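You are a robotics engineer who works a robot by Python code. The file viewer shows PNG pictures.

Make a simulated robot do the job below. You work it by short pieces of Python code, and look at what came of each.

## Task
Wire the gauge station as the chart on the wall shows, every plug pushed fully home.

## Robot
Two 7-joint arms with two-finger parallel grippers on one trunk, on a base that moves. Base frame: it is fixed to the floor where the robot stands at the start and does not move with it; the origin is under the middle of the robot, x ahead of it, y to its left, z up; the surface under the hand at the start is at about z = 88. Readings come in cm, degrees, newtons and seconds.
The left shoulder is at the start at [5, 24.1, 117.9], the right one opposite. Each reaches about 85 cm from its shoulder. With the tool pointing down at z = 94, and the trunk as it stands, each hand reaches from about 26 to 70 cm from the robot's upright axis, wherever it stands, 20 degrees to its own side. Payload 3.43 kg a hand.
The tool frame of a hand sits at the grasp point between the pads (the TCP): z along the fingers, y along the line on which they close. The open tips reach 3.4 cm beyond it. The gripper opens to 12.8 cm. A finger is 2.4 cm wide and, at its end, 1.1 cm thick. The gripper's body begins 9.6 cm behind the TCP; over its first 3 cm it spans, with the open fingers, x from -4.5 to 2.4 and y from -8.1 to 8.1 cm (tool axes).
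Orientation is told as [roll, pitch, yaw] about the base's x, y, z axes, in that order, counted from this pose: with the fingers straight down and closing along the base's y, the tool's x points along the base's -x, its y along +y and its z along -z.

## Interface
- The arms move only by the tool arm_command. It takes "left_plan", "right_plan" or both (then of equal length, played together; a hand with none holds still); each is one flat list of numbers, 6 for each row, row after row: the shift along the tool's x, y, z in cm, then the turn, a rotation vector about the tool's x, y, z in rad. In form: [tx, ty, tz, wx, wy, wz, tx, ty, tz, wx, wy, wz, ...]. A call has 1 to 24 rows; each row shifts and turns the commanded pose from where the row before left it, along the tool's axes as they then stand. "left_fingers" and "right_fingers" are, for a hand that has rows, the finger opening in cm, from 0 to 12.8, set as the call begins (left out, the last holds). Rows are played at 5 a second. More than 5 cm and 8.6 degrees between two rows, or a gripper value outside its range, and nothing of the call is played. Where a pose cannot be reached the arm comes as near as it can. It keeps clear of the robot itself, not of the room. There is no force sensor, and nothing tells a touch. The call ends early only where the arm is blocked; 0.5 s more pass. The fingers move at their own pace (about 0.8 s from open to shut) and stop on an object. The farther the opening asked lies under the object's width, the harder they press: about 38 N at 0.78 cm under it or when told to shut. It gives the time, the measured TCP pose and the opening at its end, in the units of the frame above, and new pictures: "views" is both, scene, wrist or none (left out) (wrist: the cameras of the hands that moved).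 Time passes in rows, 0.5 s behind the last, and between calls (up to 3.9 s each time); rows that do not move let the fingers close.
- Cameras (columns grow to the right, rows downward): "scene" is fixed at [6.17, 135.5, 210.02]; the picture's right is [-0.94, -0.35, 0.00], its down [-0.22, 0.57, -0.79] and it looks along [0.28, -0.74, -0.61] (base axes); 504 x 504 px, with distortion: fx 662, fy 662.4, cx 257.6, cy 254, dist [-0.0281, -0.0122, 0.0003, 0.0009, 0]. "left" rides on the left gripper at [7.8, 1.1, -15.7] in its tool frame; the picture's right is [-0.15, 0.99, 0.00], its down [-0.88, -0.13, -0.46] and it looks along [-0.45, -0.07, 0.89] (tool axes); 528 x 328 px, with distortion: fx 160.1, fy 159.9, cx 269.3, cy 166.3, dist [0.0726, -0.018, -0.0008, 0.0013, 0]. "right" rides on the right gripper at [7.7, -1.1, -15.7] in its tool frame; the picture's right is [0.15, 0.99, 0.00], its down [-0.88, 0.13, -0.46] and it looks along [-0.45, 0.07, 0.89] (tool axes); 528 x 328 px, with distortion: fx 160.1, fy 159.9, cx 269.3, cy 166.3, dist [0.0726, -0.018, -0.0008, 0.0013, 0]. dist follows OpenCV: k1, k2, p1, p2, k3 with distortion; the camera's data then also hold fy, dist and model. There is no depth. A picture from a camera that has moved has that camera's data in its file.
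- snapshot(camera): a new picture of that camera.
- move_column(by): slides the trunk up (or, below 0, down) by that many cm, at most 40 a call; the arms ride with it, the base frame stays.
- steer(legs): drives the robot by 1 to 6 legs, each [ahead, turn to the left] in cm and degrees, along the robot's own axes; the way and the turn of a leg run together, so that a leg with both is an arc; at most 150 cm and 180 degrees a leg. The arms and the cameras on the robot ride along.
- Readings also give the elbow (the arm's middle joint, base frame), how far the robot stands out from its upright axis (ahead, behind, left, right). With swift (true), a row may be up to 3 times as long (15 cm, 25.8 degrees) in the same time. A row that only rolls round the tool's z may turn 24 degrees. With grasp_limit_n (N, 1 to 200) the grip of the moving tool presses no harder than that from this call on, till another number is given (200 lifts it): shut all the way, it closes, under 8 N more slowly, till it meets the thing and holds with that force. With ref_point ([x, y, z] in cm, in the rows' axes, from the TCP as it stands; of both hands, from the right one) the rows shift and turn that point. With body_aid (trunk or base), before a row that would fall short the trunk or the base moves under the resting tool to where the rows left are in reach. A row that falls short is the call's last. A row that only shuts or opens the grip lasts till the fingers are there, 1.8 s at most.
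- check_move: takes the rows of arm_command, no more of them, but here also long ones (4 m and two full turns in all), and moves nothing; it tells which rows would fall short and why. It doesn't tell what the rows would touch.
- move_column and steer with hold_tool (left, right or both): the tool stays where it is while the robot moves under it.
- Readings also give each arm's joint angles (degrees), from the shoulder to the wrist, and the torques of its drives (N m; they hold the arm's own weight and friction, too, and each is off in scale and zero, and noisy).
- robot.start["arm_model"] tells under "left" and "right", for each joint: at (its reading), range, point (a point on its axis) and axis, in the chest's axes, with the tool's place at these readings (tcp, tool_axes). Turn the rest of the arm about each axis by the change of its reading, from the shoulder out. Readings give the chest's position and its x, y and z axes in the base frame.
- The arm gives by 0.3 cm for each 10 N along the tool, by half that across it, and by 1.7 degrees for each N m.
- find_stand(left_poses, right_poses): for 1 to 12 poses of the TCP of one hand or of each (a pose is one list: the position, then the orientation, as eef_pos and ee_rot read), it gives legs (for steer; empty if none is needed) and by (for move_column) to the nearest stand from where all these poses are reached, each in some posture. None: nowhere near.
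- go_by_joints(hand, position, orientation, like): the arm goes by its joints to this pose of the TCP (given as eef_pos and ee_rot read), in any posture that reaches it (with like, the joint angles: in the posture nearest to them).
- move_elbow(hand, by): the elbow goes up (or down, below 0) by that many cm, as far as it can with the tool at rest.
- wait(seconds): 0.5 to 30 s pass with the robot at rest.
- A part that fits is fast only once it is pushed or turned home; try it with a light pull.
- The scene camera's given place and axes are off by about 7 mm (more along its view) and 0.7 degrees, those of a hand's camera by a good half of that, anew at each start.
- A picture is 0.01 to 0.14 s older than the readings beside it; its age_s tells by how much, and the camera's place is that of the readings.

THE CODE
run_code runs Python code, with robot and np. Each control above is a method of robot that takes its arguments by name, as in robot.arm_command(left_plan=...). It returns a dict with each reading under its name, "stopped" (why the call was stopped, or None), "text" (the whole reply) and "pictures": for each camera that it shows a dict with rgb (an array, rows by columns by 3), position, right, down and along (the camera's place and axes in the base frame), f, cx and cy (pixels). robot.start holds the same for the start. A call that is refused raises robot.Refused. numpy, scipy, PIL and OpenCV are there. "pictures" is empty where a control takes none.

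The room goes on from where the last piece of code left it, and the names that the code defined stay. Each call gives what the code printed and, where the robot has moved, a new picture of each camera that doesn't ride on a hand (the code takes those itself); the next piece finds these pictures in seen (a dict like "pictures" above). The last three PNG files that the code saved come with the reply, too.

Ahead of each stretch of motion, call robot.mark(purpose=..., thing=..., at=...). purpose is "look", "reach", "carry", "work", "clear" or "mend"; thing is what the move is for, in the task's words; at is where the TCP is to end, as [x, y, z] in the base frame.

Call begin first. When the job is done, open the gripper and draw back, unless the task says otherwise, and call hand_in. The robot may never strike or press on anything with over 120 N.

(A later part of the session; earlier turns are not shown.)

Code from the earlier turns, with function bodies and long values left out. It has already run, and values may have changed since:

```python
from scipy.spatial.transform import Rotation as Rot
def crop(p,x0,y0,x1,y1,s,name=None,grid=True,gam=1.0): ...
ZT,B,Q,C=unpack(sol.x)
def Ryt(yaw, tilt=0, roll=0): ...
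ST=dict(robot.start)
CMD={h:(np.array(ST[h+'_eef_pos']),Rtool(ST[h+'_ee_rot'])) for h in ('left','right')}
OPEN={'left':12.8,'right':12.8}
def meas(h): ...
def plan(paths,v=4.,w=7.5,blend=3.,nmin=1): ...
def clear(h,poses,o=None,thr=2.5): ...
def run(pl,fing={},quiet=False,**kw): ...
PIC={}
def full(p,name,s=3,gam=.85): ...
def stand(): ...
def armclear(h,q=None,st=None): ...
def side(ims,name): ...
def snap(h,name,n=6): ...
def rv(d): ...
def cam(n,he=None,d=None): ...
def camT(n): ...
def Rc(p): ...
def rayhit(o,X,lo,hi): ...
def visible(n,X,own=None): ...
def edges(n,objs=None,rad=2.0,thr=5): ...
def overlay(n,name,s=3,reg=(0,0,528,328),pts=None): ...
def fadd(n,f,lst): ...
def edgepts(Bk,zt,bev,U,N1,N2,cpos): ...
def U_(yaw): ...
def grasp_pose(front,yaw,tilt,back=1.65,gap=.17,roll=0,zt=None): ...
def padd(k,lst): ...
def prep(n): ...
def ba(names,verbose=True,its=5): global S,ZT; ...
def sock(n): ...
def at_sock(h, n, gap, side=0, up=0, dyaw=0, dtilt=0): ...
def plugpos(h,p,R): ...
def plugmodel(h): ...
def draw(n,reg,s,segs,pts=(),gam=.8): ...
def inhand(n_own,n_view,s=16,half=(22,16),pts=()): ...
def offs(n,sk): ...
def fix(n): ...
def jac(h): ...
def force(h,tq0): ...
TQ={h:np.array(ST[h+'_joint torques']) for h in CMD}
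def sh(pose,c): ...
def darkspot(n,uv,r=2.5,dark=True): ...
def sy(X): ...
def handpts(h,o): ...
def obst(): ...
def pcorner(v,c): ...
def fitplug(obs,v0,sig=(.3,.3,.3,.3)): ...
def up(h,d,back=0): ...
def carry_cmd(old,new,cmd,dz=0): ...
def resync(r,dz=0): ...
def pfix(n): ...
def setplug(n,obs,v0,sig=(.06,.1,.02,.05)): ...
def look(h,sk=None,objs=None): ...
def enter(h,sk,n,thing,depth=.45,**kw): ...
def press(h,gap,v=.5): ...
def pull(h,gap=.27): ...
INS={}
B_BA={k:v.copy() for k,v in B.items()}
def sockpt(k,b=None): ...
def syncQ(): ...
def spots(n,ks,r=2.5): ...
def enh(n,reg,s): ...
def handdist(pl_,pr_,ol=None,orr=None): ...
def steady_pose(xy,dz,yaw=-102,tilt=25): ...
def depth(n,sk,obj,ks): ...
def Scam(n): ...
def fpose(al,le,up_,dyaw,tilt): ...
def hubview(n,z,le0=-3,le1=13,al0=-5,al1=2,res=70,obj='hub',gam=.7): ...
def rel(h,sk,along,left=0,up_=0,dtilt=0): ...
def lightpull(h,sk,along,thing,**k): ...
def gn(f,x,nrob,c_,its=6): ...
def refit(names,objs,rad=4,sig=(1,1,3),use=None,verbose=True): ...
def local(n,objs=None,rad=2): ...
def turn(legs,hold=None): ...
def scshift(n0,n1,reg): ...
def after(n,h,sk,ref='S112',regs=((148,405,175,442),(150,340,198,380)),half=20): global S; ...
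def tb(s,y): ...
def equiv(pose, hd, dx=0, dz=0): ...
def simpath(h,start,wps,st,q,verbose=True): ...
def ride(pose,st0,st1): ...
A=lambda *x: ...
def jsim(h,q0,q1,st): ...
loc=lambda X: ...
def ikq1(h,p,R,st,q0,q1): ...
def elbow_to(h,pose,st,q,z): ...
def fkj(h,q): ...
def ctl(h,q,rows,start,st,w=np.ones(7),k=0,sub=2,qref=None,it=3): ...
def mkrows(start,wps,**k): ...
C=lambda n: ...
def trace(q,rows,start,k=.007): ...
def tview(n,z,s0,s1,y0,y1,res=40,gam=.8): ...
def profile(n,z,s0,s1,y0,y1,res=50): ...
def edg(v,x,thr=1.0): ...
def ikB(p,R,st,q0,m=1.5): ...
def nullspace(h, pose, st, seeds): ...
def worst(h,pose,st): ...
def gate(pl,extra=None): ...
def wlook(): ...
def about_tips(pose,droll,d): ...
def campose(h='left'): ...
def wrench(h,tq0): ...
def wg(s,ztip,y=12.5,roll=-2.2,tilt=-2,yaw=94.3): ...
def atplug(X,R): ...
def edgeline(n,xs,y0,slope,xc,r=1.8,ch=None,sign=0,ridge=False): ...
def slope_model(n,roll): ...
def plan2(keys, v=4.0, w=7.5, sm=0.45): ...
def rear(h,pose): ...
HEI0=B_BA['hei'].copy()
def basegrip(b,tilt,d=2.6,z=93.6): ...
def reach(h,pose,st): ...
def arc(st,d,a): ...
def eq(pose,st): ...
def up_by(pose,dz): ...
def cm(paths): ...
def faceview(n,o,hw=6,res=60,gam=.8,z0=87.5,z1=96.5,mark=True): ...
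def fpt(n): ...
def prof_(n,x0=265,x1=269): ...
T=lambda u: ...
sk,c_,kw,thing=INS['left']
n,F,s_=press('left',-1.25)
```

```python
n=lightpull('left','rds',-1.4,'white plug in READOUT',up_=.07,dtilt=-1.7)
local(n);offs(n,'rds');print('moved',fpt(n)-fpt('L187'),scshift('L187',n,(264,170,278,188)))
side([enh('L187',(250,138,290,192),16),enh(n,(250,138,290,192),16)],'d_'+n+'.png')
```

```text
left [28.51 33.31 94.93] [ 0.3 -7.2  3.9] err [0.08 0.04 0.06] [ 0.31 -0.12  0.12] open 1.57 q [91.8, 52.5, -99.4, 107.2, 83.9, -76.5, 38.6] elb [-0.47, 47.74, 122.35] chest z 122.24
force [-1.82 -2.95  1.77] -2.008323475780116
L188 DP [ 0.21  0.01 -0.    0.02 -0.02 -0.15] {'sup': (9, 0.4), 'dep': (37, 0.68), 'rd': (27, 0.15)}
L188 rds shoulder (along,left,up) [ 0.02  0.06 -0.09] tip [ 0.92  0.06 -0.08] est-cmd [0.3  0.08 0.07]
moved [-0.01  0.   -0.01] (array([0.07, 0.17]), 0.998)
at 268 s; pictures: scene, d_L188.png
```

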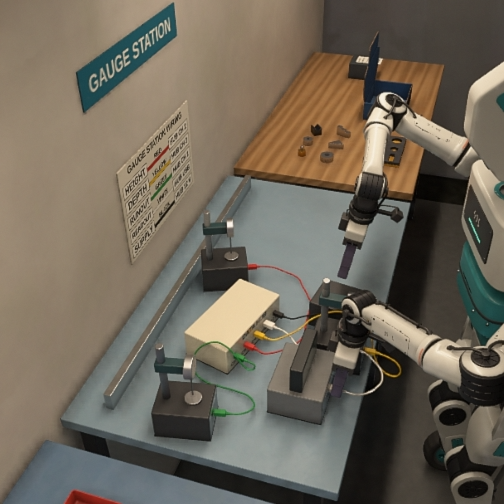

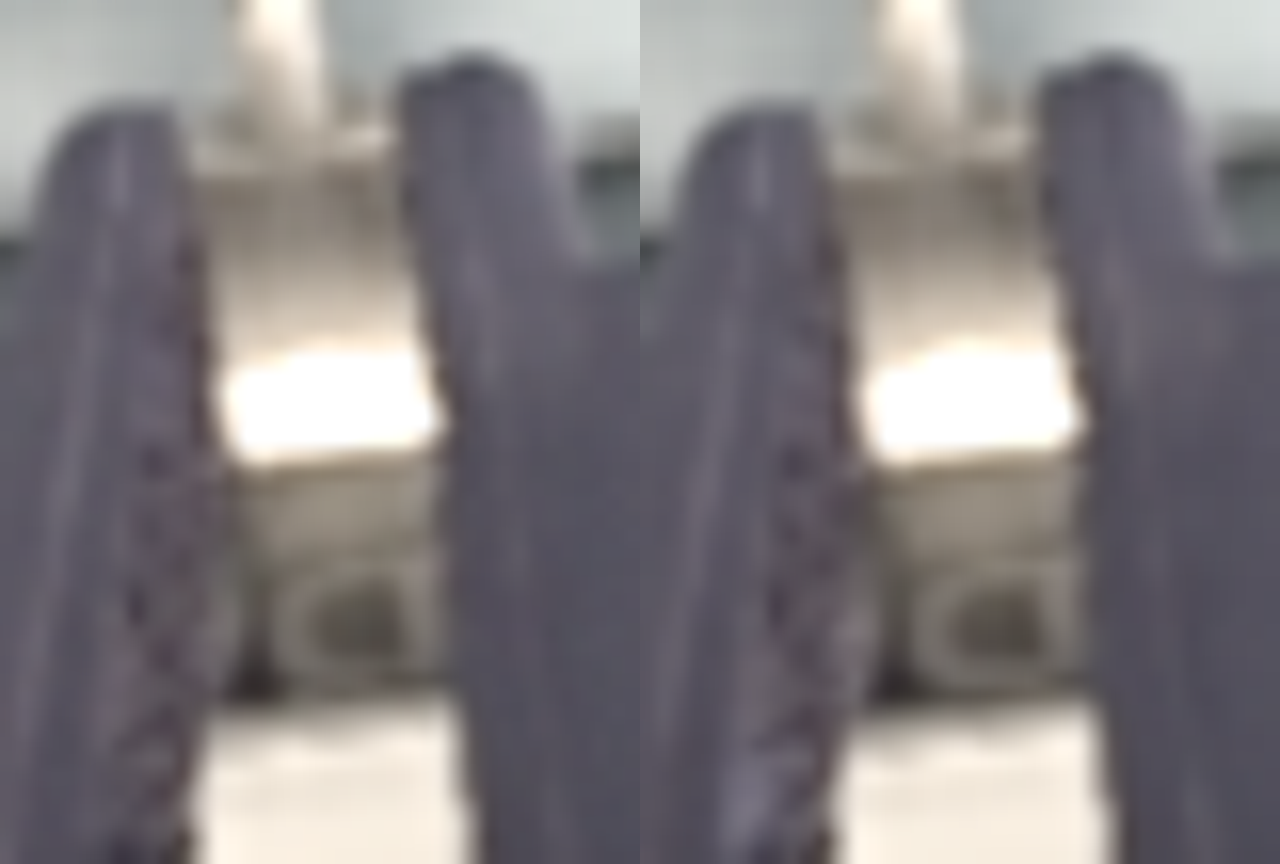

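```python
print(B['hei'],HEI0,B_BA['hei'])
p0,R0=CMD['left'];Lf=(np.array([26.,42,115.]),Ryt(8,8))
g0=basegrip(B['hei'],45,2.6,93.6);g1=basegrip(HEI0,45,2.6,93.7);gpre=(g0[0]-g0[1][:,2]*7.5,g0[1]);print(gpre[0],g0[0],g1[0])
pl=plan({'left':[(p0+R0@[0,0,-12],R0),Lf],'right':[(np.array([49.,-4,106]),Ryt(18,30)),gpre]},v=3.6,w=7,blend=4)
OPEN['right']=12.2
ok=gate(pl,{'right':[g0,g1],'left':[Lf,Lf]})
sl=[(g0[0]+(g1[0]-g0[0])*t,Ryt(B['hei'][2]+(HEI0[2]-B['hei'][2])*t,45)) for t in np.linspace(0,1,6)]
ap=[(gpre[0]+(g0[0]-gpre[0])*t,g0[1]) for t in np.linspace(0,1,5)]
print(clear('right',ap,12.2),{k:v for k,v in clear('right',sl,9.75).items() if 'hei' not in k[1]})
OPEN['right']=4.2
o=ctl('right',ST['right_joint angles'],pl['right']+ap+sl,CMD['right'],stand(),k=.007)
for q,e in o[::3]+[o[-1]]: print(np.round(q),np.round(e),armclear('right',q,stand()))
```

```text
[65.84 -1.86 26.63 12.87  9.75  7.85] [55.64 -5.31 18.3  12.87  9.75  7.85] [55.64 -5.31 18.3  12.87  9.75  7.85]
[63.42 -3.07 98.9 ] [68.16 -0.69 93.6 ] [58.11 -4.49 93.7 ]
10 rows: every row is in reach
left {('finger', 'rd'): (0.97, 0)}
right {('finger', 'hei'): (1.42, 9)}
{('finger', 'hei'): (1.23, 4), ('finger', 'hub'): (1.81, 4), ('finger', 'table'): (2.4, 4)} {('finger', 'table'): (2.4, 0)}
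[ 115.   27. -107.  110.  -83.   79.  -85.] [ 35. -29. 134.] {}
[ 115.   39. -111.  113. -100.   73.  -99.] [ 34. -35. 132.] {}
[ 107.   44. -115.  104. -117.   57. -109.] [ 35. -37. 128.] {}
[  99.   42. -115.   91. -127.   43. -114.] [ 36. -36. 125.] {}
[  95.   38. -115.   82. -126.   38. -116.] [ 37. -34. 124.] {}
[  91.   33. -115.   72. -123.   34. -119.] [ 37. -31. 122.] {}
[  91.   40. -114.   92. -139.   47. -101.] [ 36. -35. 122.] {}
[  91.   44. -113.  103. -144.   55.  -93.] [ 36. -37. 122.] {}
at 268 s; pictures: scene
```

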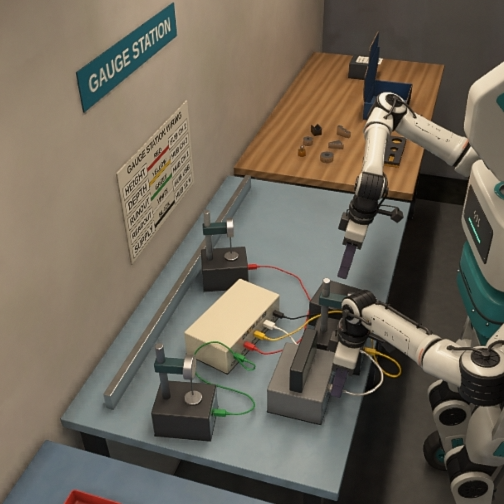

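```python
robot.mark(purpose='clear',thing='white plug in READOUT',at=list(map(float,Lf[0])))
run({'left':[CMD['left']]*2},{'left':5.},quiet=True)
robot.mark(purpose='mend',thing='HEIGHT gauge, shifted earlier: reach for its base',at=list(map(float,gpre[0])))
run(pl,{'right':12.2})
n,=look('right');snap('right',n,12);full(PIC[n],'f_'+n+'.png',3);snap('scene','S'+n,12);crop(PIC['S'+n],170,180,410,460,4,'s_'+n+'.png',gam=.7)
nl,=look('left');full(PIC[nl],'f_'+nl+'.png',2)
```

```text
left [ 25.93  41.72 115.06] [ 0.1 -7.6  8. ] err [-0.07 -0.28  0.06] [0.04 0.41 0.01] open 4.97 q [111.1, 58.8, -88.9, 95.8, 99.8, -101.0, 25.2] elb [-4.59, 48.18, 128.82] chest z 122.5
right [63.4  -3.25 99.1 ] [ -0.2 -44.8  26.8] err [-0.02 -0.18  0.2 ] [-0.22  0.11  0.03] open 12.16 q [100.3, 41.8, -117.2, 91.0, -126.1, 41.4, -113.4] elb [35.54, -35.79, 126.0] chest z 122.5
R189 DP [ 0.03  0.13 -0.1  -0.24 -0.02  0.34] {'hub': (81, 0.24), 'hei': (68, 0.35)}
L190 DP [ 0.15 -0.15 -0.04  0.06 -0.06 -0.3 ] {'sup': (17, 0.21), 'dep': (54, 0.47), 'rd': (85, 0.54), 'disp': (16, 0.17)}
at 271 s; pictures: scene, f_R189.png, s_R189.png, f_L190.png
```

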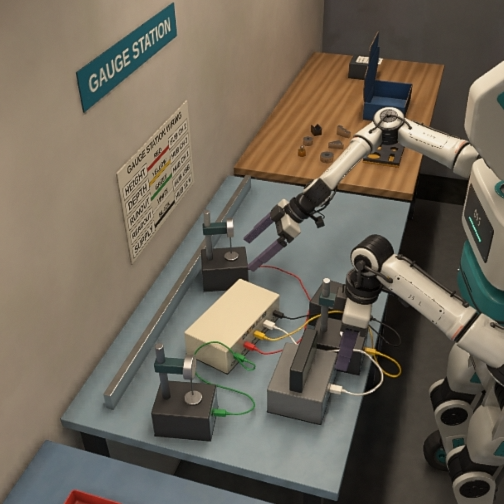

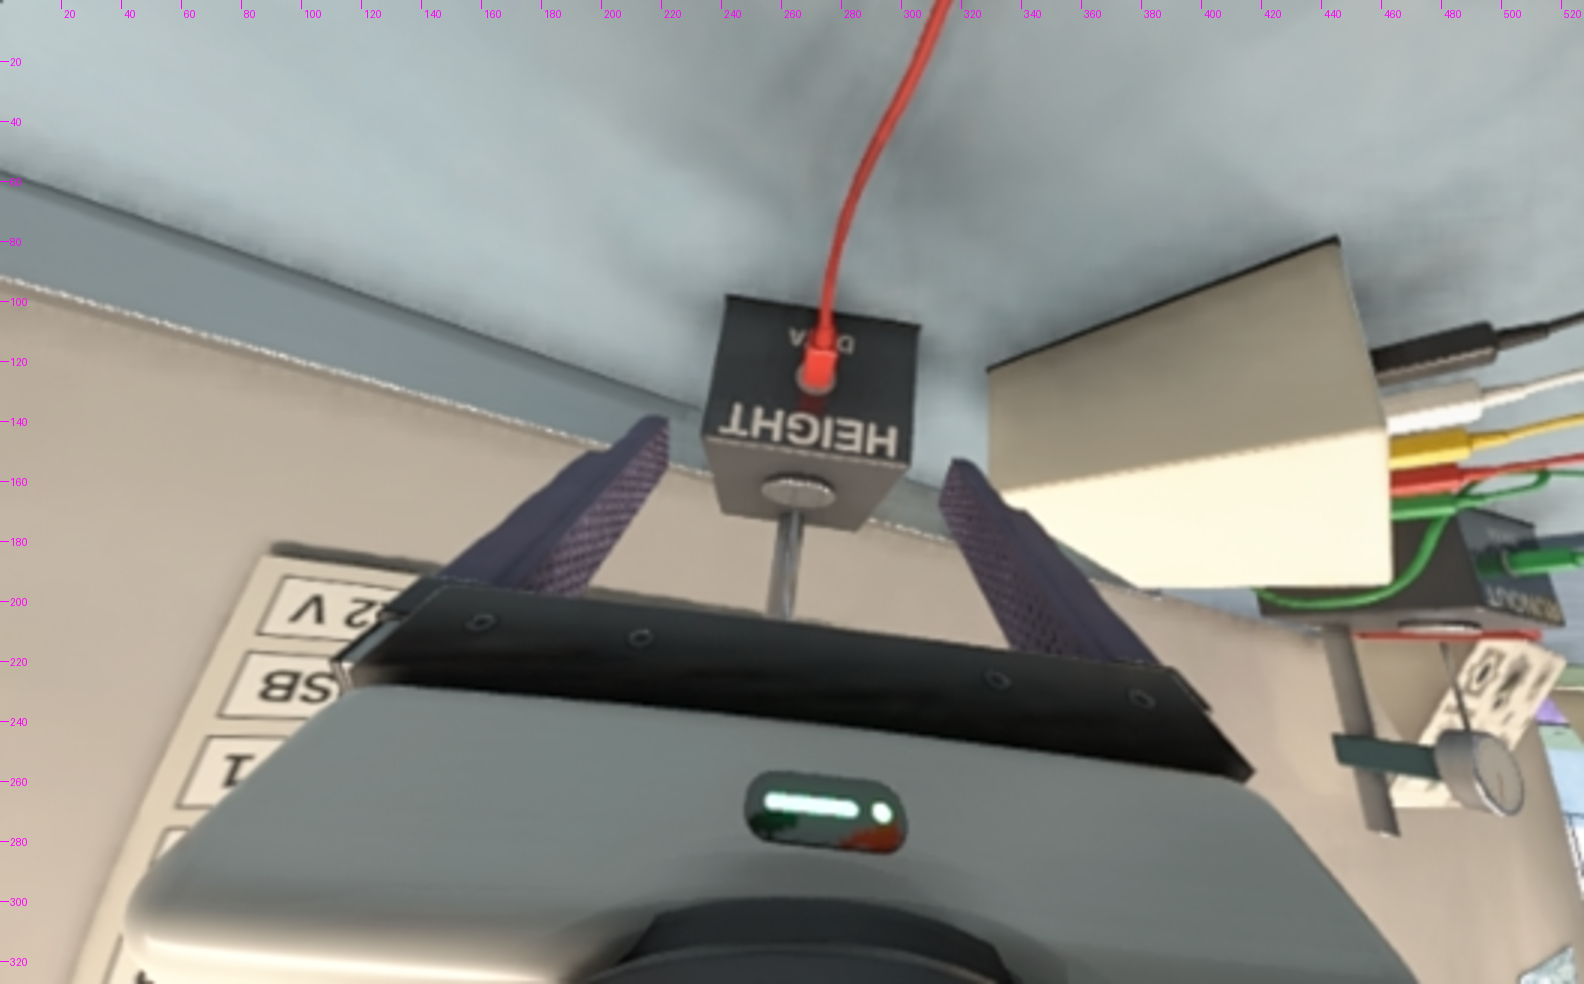

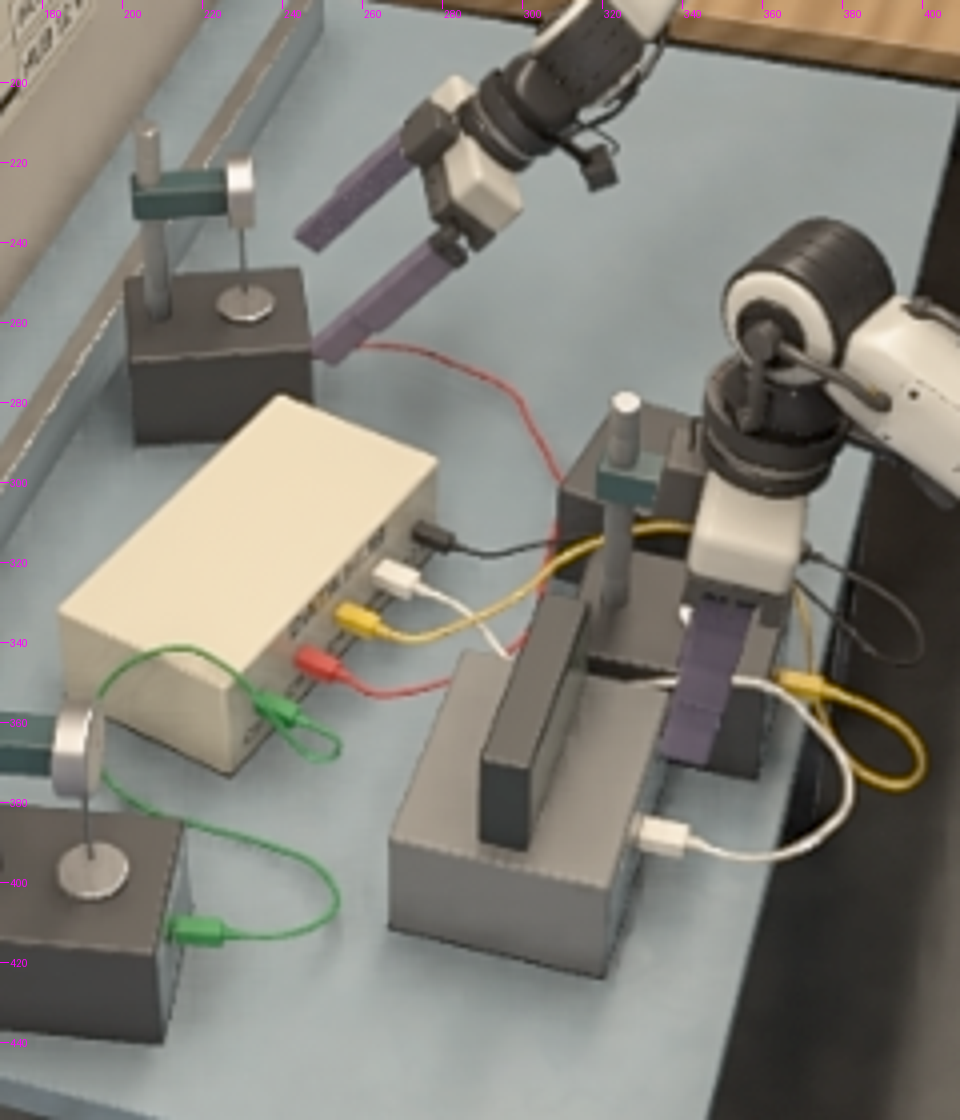

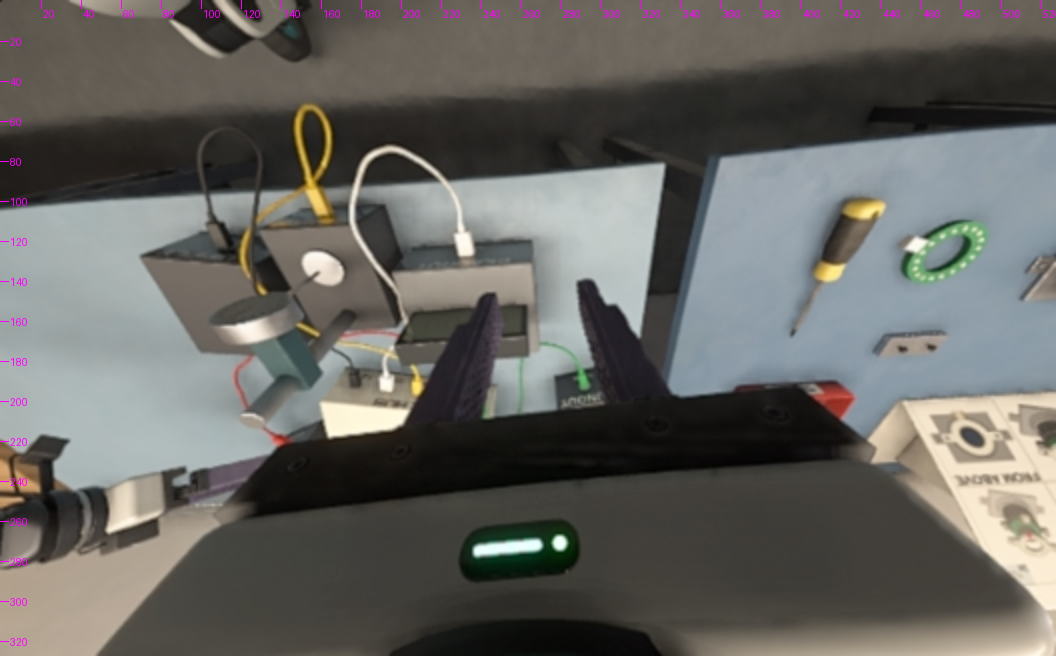

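```python
refit(['R189'],['hei'],2);c_=pfix('R189');print(c_)
g0=sh(basegrip(B['hei'],45,2.6,93.6),c_)
pl=plan({'right':[g0]},v=2.,nmin=4)
if gate(pl):
    robot.mark(purpose='mend',thing='HEIGHT gauge: grip its base',at=list(map(float,g0[0])))
    run(pl);TQ['right']=np.array(ST['right_joint torques'])
    run({'right':[CMD['right']]*2},{'right':8.6});print('force',force('right',TQ['right']))
    n,=look('right');full(PIC[n],'f_'+n+'.png',2);snap('scene','S'+n,8);crop(PIC['S'+n],180,180,340,320,6,'s_'+n+'.png',gam=.7)
```

```text
hei [66.09 -1.91 26.97] moved [10.45  3.39  8.68]
R189 DP [ 0.03 -0.02 -0.06 -0.25  0.01  0.39] {'hub': (83, 0.17), 'hei': (69, 0.14)}
[-0.01  0.06 -0.14]
5 rows: every row is in reach
right {('finger', 'hei'): (1.07, 0), ('finger', 'hub'): (1.91, 4), ('finger', 'table'): (2.26, 4)}
right [68.39 -0.75 93.65] [  0.  -44.8  27.2] err [-0.01 -0.07  0.19] [-0.09  0.18  0.23] open 12.16 q [91.9, 31.3, -118.2, 70.3, -120.8, 31.5, -120.1] elb [36.86, -30.24, 122.53] chest z 122.6
right [68.47 -0.72 93.71] [ -0.1 -44.9  27.2] err [ 0.07 -0.04  0.25] [-0.11  0.06  0.16] open 9.98 q [92.0, 31.3, -118.2, 70.4, -120.9, 31.6, -119.9] elb [36.86, -30.24, 122.53] chest z 122.6
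force [ 1.02  2.34 -1.5 ]
R191 DP [ 0.04 -0.1  -0.05 -0.25  0.05 -0.06] {'hub': (39, 0.62), 'hei': (32, 0.24)}
at 274 s; pictures: scene, f_R191.png, s_R191.png
```

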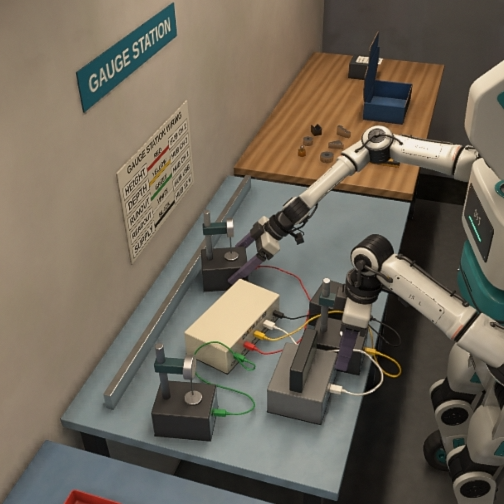

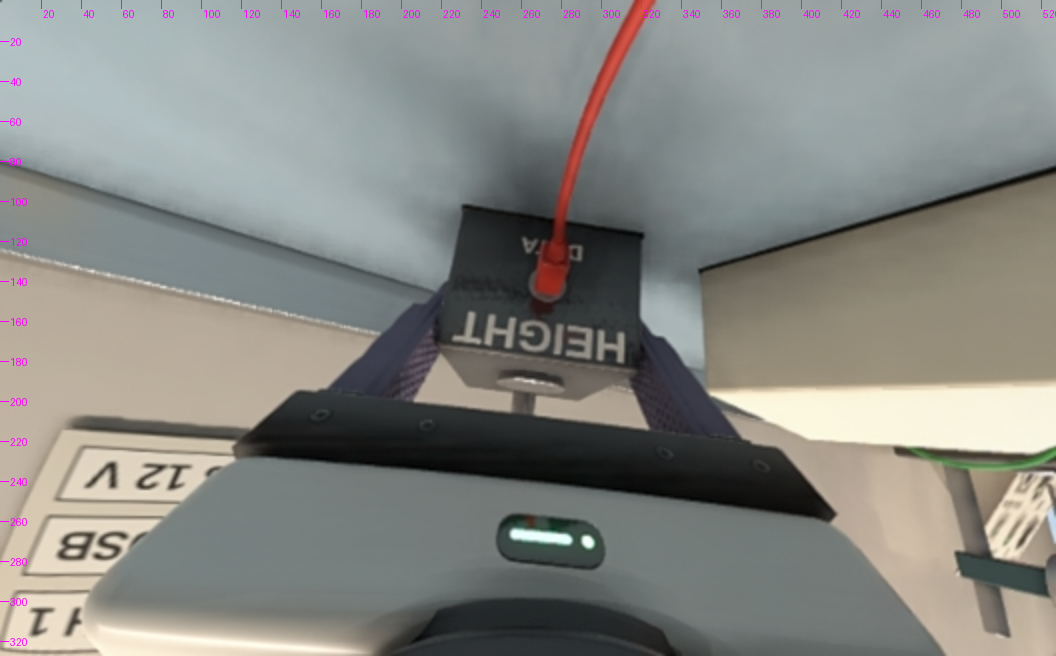

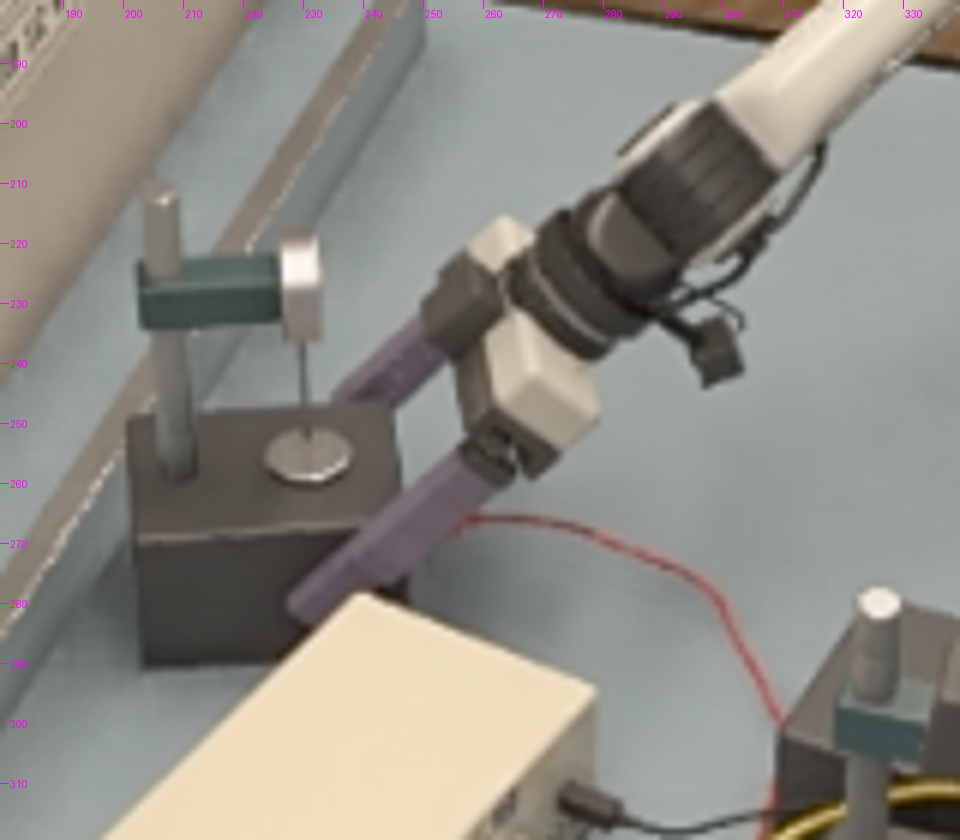

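```python
p0,R0=CMD['right'];b=B['hei'];Rz=rv([0,0,HEI0[2]-b[2]])
pe=np.array([HEI0[0],HEI0[1],0])+Rz@(p0-[b[0],b[1],0]);u=(pe-p0)/np.linalg.norm(pe-p0);pe=pe+.6*u+[0,0,.12]
pl=plan({'right':[(pe,Rz@R0)]},v=1.2,nmin=8)
if gate(pl):
    robot.mark(purpose='mend',thing='HEIGHT gauge: slide it back to its place',at=list(map(float,pe)))
    run(pl);print('force',force('right',TQ['right']))
    pm,Rm=meas('right');pp,Rp=PIC['R191']['tcp'];dy=np.degrees(Rot.from_matrix(Rm@Rp.T).as_rotvec()[2]);f_=pm+rv([0,0,dy])@(np.array([b[0],b[1],0])-pp)
    B['hei'][:3]=[f_[0],f_[1],b[2]+dy];syncQ();print('by hand',B['hei'][:3])
    n,=look('right');refit([n],['hei'],2);full(PIC[n],'f_'+n+'.png',2);snap('scene','S'+n,8);crop(PIC['S'+n],200,180,380,340,6,'s_'+n+'.png',gam=.7)
```

```text
12 rows: every row is in reach
right {('finger', 'hei'): (-0.97, 4), ('finger', 'table'): (2.26, 0)}
right [58.48 -4.37 93.77] [  0.  -45.2  18.4] err [0.93 0.27 0.19] [ 0.06 -0.19  0.1 ] open 9.96 q [92.9, 42.7, -116.5, 101.6, -144.4, 53.2, -90.6] elb [36.01, -36.38, 122.78] chest z 122.65
force [-22.02  -6.73   1.47]
by hand [55.95 -5.19 18.25]
R192 DP [ 0.05 -0.14 -0.08  0.06  0.08  0.21] {'hub': (73, 0.33), 'hei': (21, 0.84)}
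hei [56.44 -5.07 18.86] moved [0.8  0.24 0.56]
R192 DP [ 0.09 -0.06 -0.06  0.    0.08  0.26] {'hub': (75, 0.35), 'hei': (31, 0.29)}
at 276 s; pictures: scene, f_R192.png, s_R192.png
```

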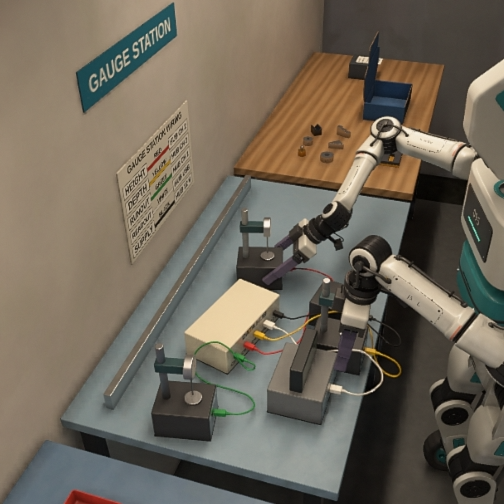

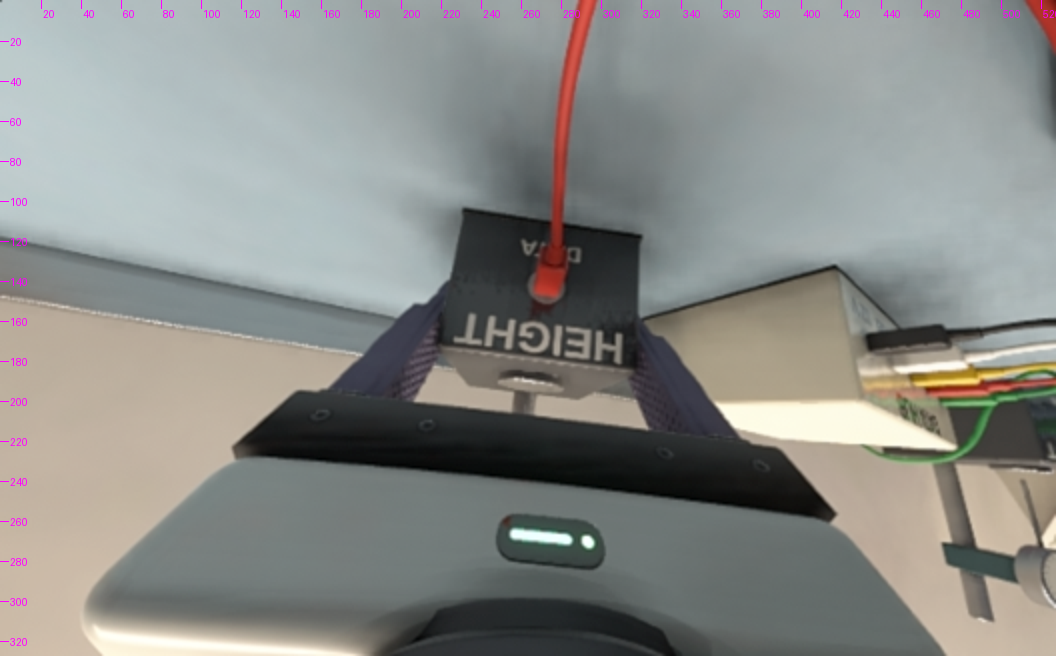

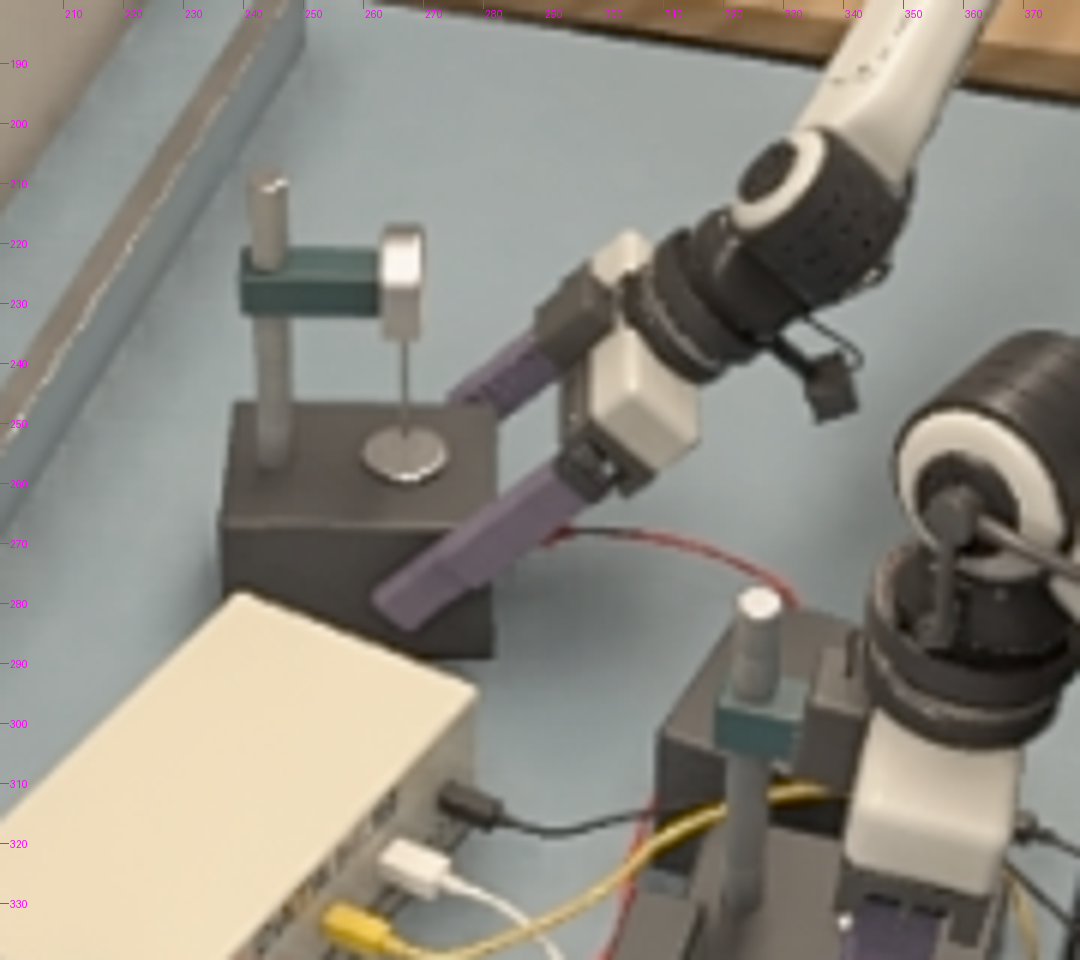

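```python
pm,Rm=meas('right');p0,R0=CMD['right'];pr=pm+[0,.04,-.17]
Rf=(np.array([47.,-11,114]),Ryt(15,14))
keep=CMD['right'];CMD['right']=(pr,R0)
pl=plan({'right':[(pr-R0[:,2]*10,R0),Rf]},v=3.4,w=6,blend=4);CMD['right']=keep
OPEN['right']=12.4;ok=gate({'right':[(pr,R0)]+pl['right']})
if ok:
    robot.mark(purpose='clear',thing='HEIGHT gauge',at=list(map(float,Rf[0])))
    run({'right':[((p0+pr)/2,R0),(pr,R0),(pr,R0)]},{'right':12.4})
    run(pl)
    nr,=look('right');snap('right',nr,24);full(PIC[nr],'f_'+nr+'.png',3);snap('scene','SF',24);full(PIC['SF'],'sf.png',2,.8)
print([k for k in PIC if k.startswith('S')])
```

```text
11 rows: every row is in reach
right {('finger', 'hei'): (1.26, 0), ('finger', 'table'): (2.4, 0)}
right [58.42 -4.39 93.73] [  0.  -45.2  18.4] err [-0.06 -0.06  0.13] [ 0.06 -0.19  0.1 ] open 12.37 q [92.8, 42.5, -116.5, 101.2, -144.1, 53.0, -90.9] elb [35.74, -35.97, 122.98] chest z 122.62
right [ 47.13 -11.1  114.22] [  0.2 -14.1  15.2] err [ 0.13 -0.1   0.22] [ 0.21 -0.05  0.25] open 12.37 q [121.5, 49.9, -103.3, 104.3, -79.9, 88.5, -121.4] elb [31.45, -40.52, 133.36] chest z 122.31
R193 DP [ 0.05  0.1  -0.07 -0.04  0.01  0.03] {'sup': (72, 0.25), 'dep': (31, 0.69), 'rd': (20, 0.2), 'hub': (47, 0.36), 'hei': (60, 0.22)}
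['S1', 'S2', 'S3', 'S4', 'S5', 'S6', 'S108', 'S112', 'S113', 'SL114', 'SL115', 'SL116', 'SL117', 'SL118', 'S120', 'S125', 'S126', 'S126b', 'S127', 'SL128', 'SL132', 'S132', 'S133', 'SL133', 'SL134', 'S134', 'SL136', 'SL137', 'SL138', 'SL141', 'SL142', 'S148', 'SL149', 'S149', 'SL151', 'S152', 'S155', 'SR158', 'SR159', 'S161', 'SR162', 'SR163', 'S169', 'SR170', 'SR171', 'SR172', 'SR173', 'SR174', 'SR175', 'SL179', 'SL181', 'SL183', 'SL184', 'SL185', 'SL186', 'SL187', 'SR189', 'SR191', 'SR192', 'SF']
at 280 s; pictures: scene, f_R193.png, sf.png
```

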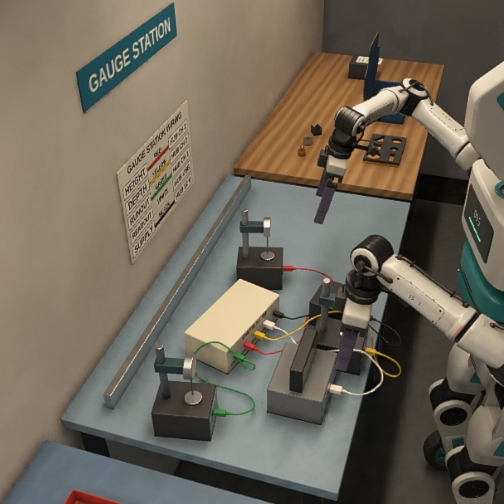

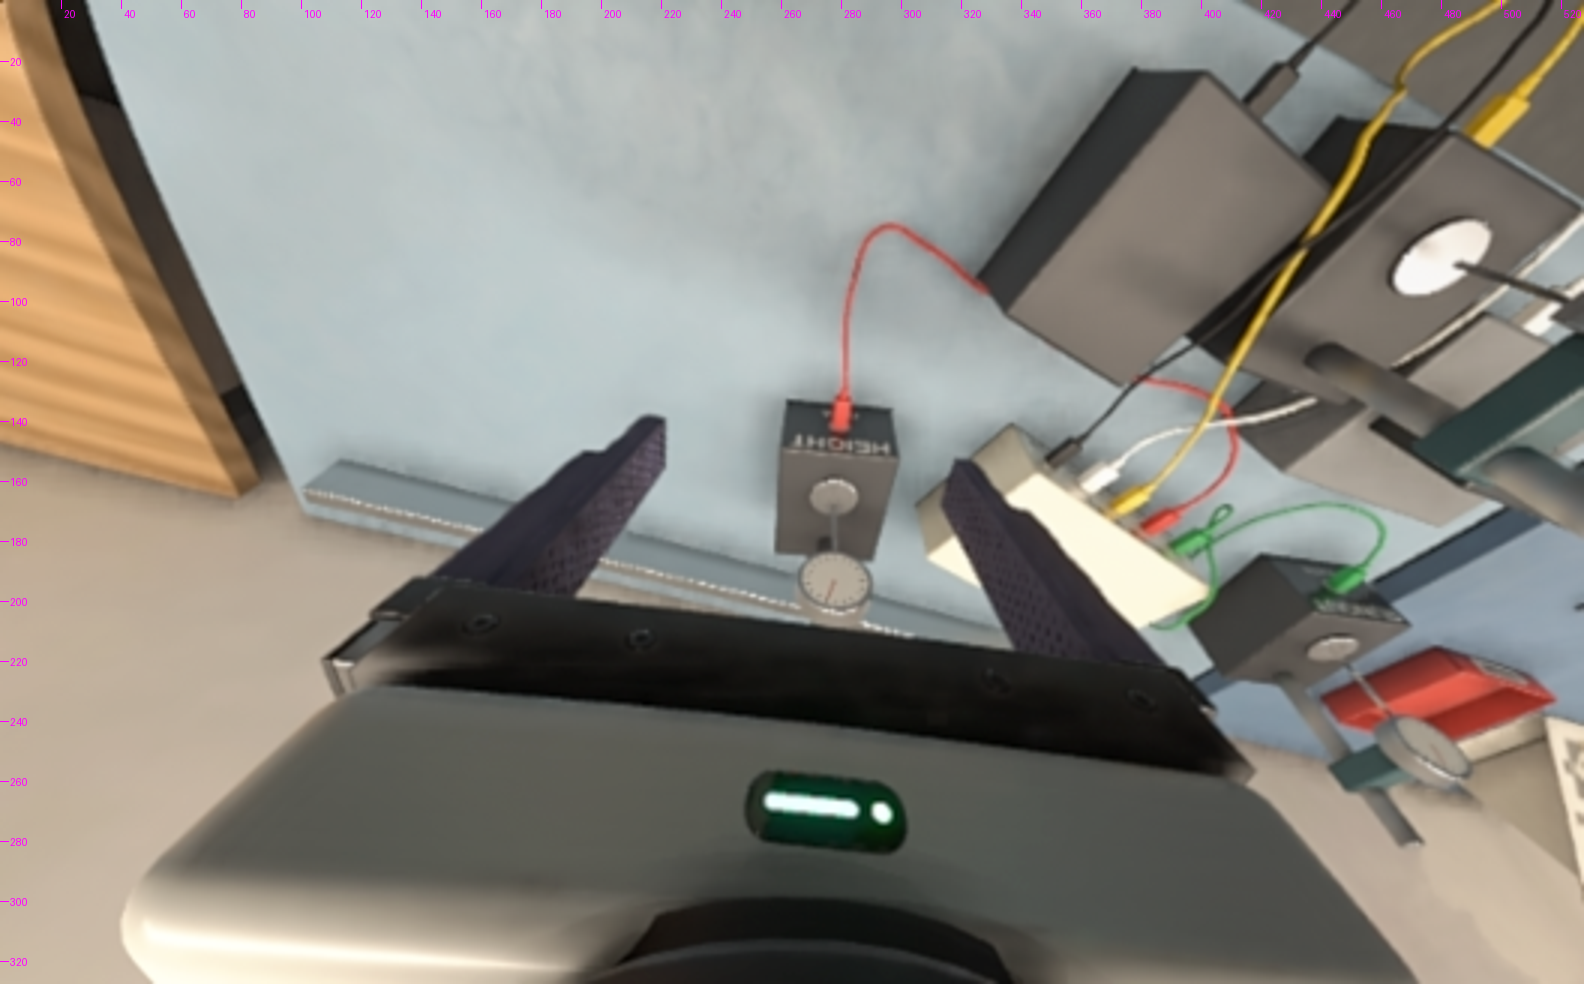

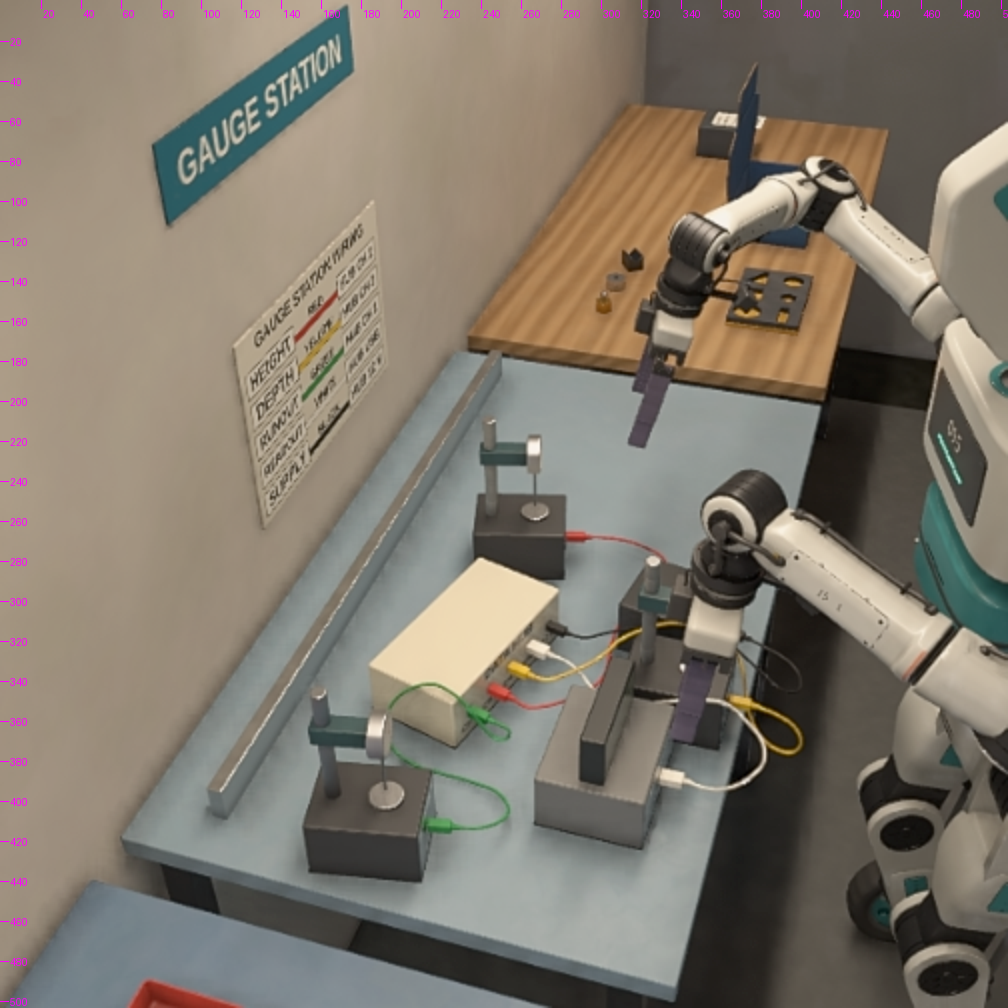

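```python
for k in PIC:
    if k.startswith('S') and 'f32' not in PIC[k]: PIC[k]['f32']=PIC[k]['rgb'].astype(np.float32)
def tsh(a,b,r):
    try: return scshift(a,b,r)
    except Exception as e: return 'n/a'
for ref in ('S108','S112','S113','S120','S125','S126','S132','S134'):
    print(ref,'gauge',tsh(ref,'SF',(234,205,284,262)),'base',tsh(ref,'SF',(268,244,286,262)),'redplug',tsh(ref,'SF',(284,263,297,273)))
for nm,r in dict(black=(272,308,286,320),white=(262,318,278,331),yellow=(252,328,267,340),red=(241,339,258,352),green=(231,350,247,363),runout=(211,406,229,418),hub=(182,300,225,345)).items():
    print(nm,tsh('S155','SF',r),tsh('S152','SF',r))
print('dep yellow',tsh('SL179','SF',(365,346,378,357)))
side([crop(PIC[k],268,250,304,292,14,gam=.7) for k in ('S112','S125','SF')],'redcmp.png')
st_=robot.start['pictures']['scene']
side([crop(st_,100,180,420,500,2,gam=.8),crop(PIC['SF'],100,180,420,500,2,gam=.8)],'startend.png')
refit(['R193','R192','R189'],['hub'],2);refit(['R193'],['hei','sup'],2)
side([hubview('R193',92.5,-12,12,-5,2,50),hubview('R193',92.5,-3,3,-5,2,50,'hei')],'hvF.png')
```

```text
S108 gauge (array([  6.54, -11.97]), 0.509) base (array([ 5.86, -2.82]), 0.69) redplug n/a
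S112 gauge (array([-1.86, -0.02]), 0.988) base (array([-1.73, -0.02]), 0.983) redplug (array([-1.62,  0.12]), 0.989)
S113 gauge (array([-1.88, -0.01]), 0.988) base (array([-1.73, -0.02]), 0.983) redplug (array([-1.65,  0.12]), 0.989)
S120 gauge (array([-2.42, -0.17]), 0.494) base (array([-1.72, -0.  ]), 0.983) redplug (array([-1.64,  0.13]), 0.988)
S125 gauge (array([-2.09, -0.03]), 0.299) base (array([-63.67, 139.09]), 0.344) redplug (array([-0.72, -2.63]), 0.917)
S126 gauge (array([-1.87, -0.14]), 0.545) base (array([13.2 ,  2.72]), 0.449) redplug (array([-0.94, -2.46]), 0.709)
S132 gauge (array([13.72,  9.51]), 0.285) base n/a redplug (array([-1.59,  0.73]), 0.625)
S134 gauge (array([-1.98, -0.1 ]), 0.585) base n/a redplug (array([-6.47, -0.42]), 0.335)
black (array([0.01, 0.06]), 0.998) (array([0.56, 0.29]), 0.899)
white (array([0.03, 0.02]), 0.998) (array([-4.86, -2.05]), 0.705)
yellow (array([-0.09,  0.15]), 0.839) (array([-0.26, -0.93]), 0.356)
red (array([-0.01,  0.01]), 0.997) (array([-0.09, -0.35]), 0.841)
green (array([-0.01,  0.07]), 0.986) (array([-0.17,  0.03]), 0.963)
runout (array([ 0.  , -0.01]), 1.0) (array([ 0.01, -0.03]), 0.998)
hub (array([ 0.13, -0.48]), 0.985) (array([ 0.16, -0.5 ]), 0.985)
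dep yellow (array([-0.13, -0.26]), 0.808)
hub [ 53.97  22.55 -11.44] moved [ 1.14 -0.48  2.48]
R193 DP [ 0.03  0.07 -0.06 -0.03 -0.02 -0.06] {'sup': (73, 0.25), 'dep': (31, 0.52), 'rd': (17, 0.18), 'hub': (48, 0.21), 'hei': (60, 0.2)}
R192 DP [ 0.11 -0.05 -0.06  0.03  0.08 -0.04] {'hub': (74, 0.39), 'hei': (32, 0.29)}
R189 DP [ 0.04 -0.03 -0.07 -0.24 -0.    0.03] {'hub': (74, 0.21), 'hei': (10, 0.56)}
hei [56.45 -5.02 18.48] moved [0.81 0.28 0.19]
sup [30.18  6.53 -5.79] moved [ 0.23  0.11 -0.08]
R193 DP [ 0.13  0.11 -0.08 -0.03 -0.01  0.05] {'sup': (71, 0.16), 'dep': (31, 0.22), 'rd': (17, 0.19), 'hub': (48, 0.23), 'hei': (59, 0.18)}
at 280 s; pictures: redcmp.png, startend.png, hvF.png
```

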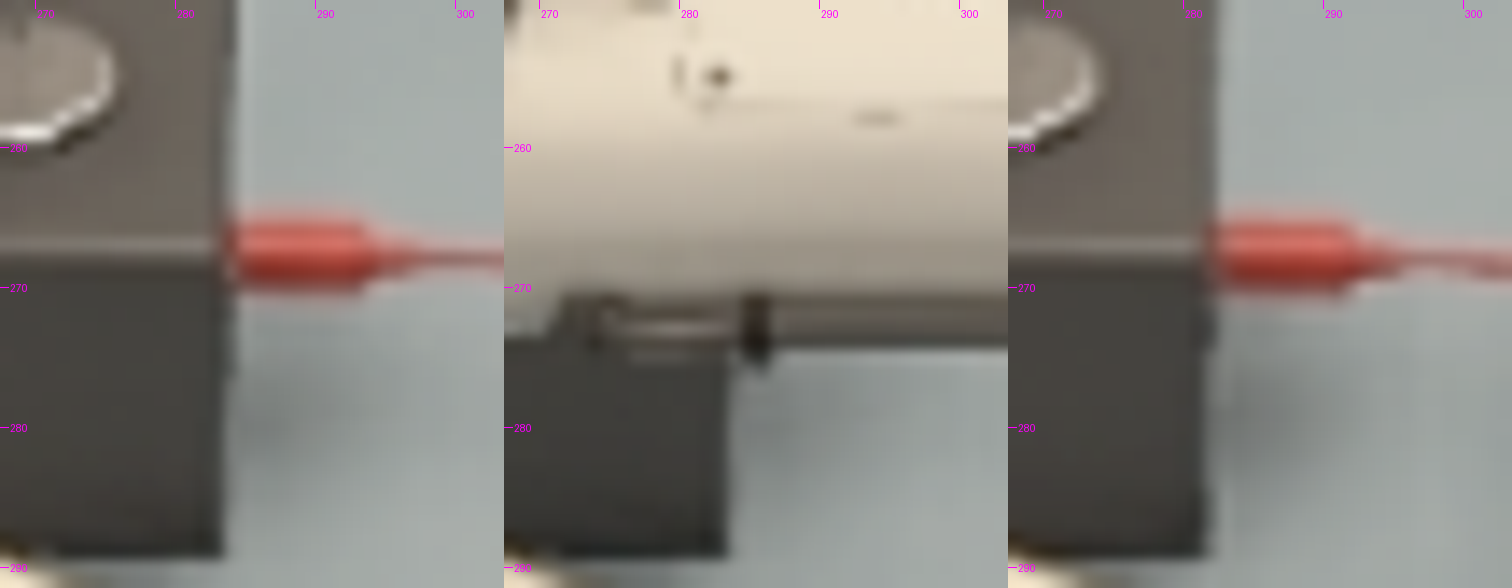

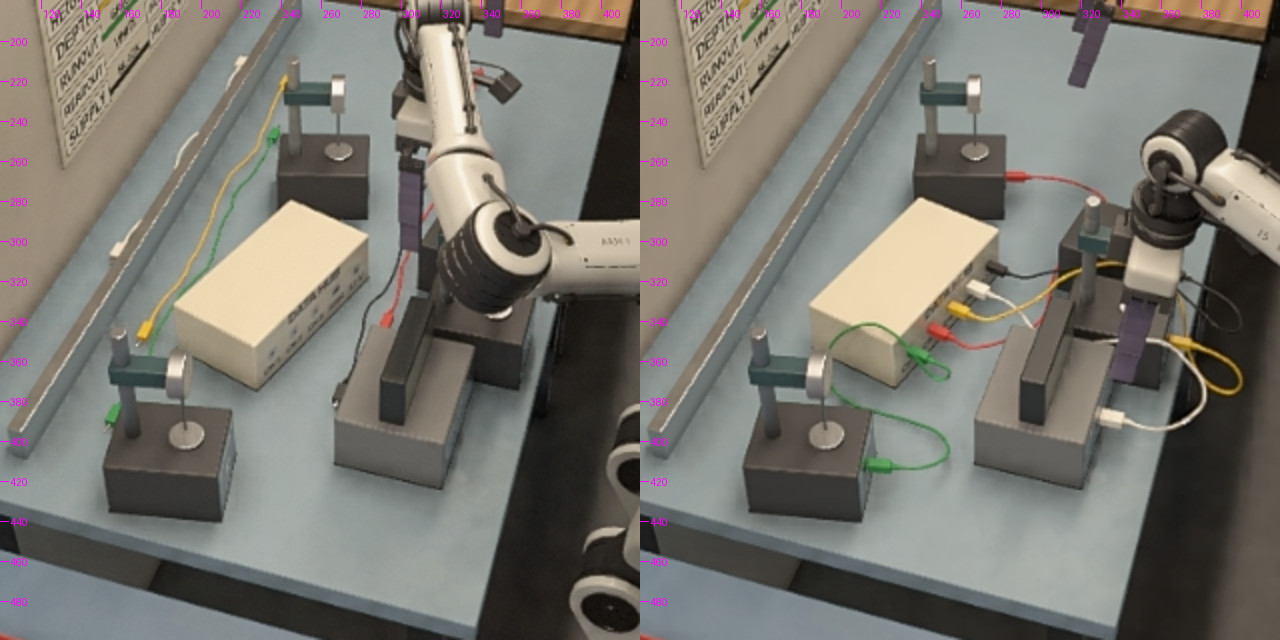

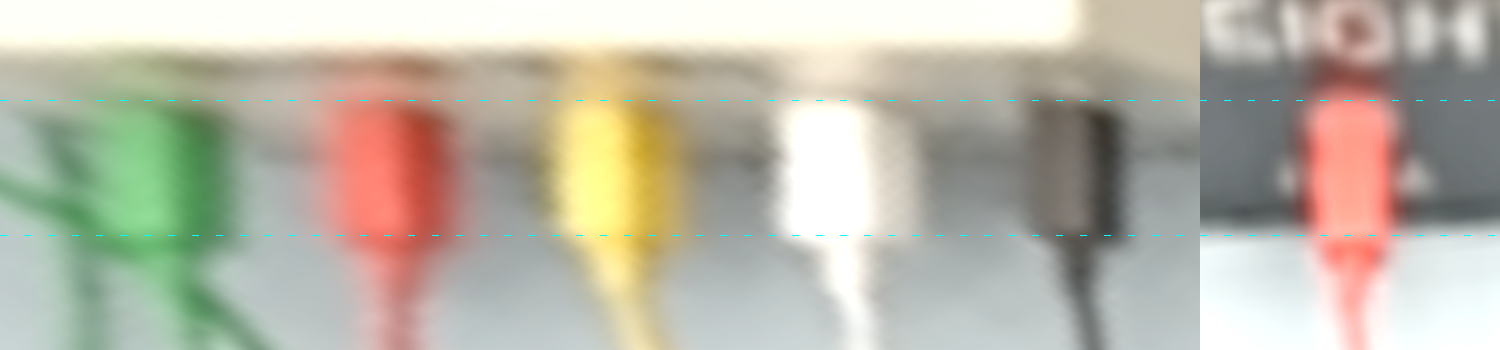

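Request:
hand_in()

```text
Handed in.
```

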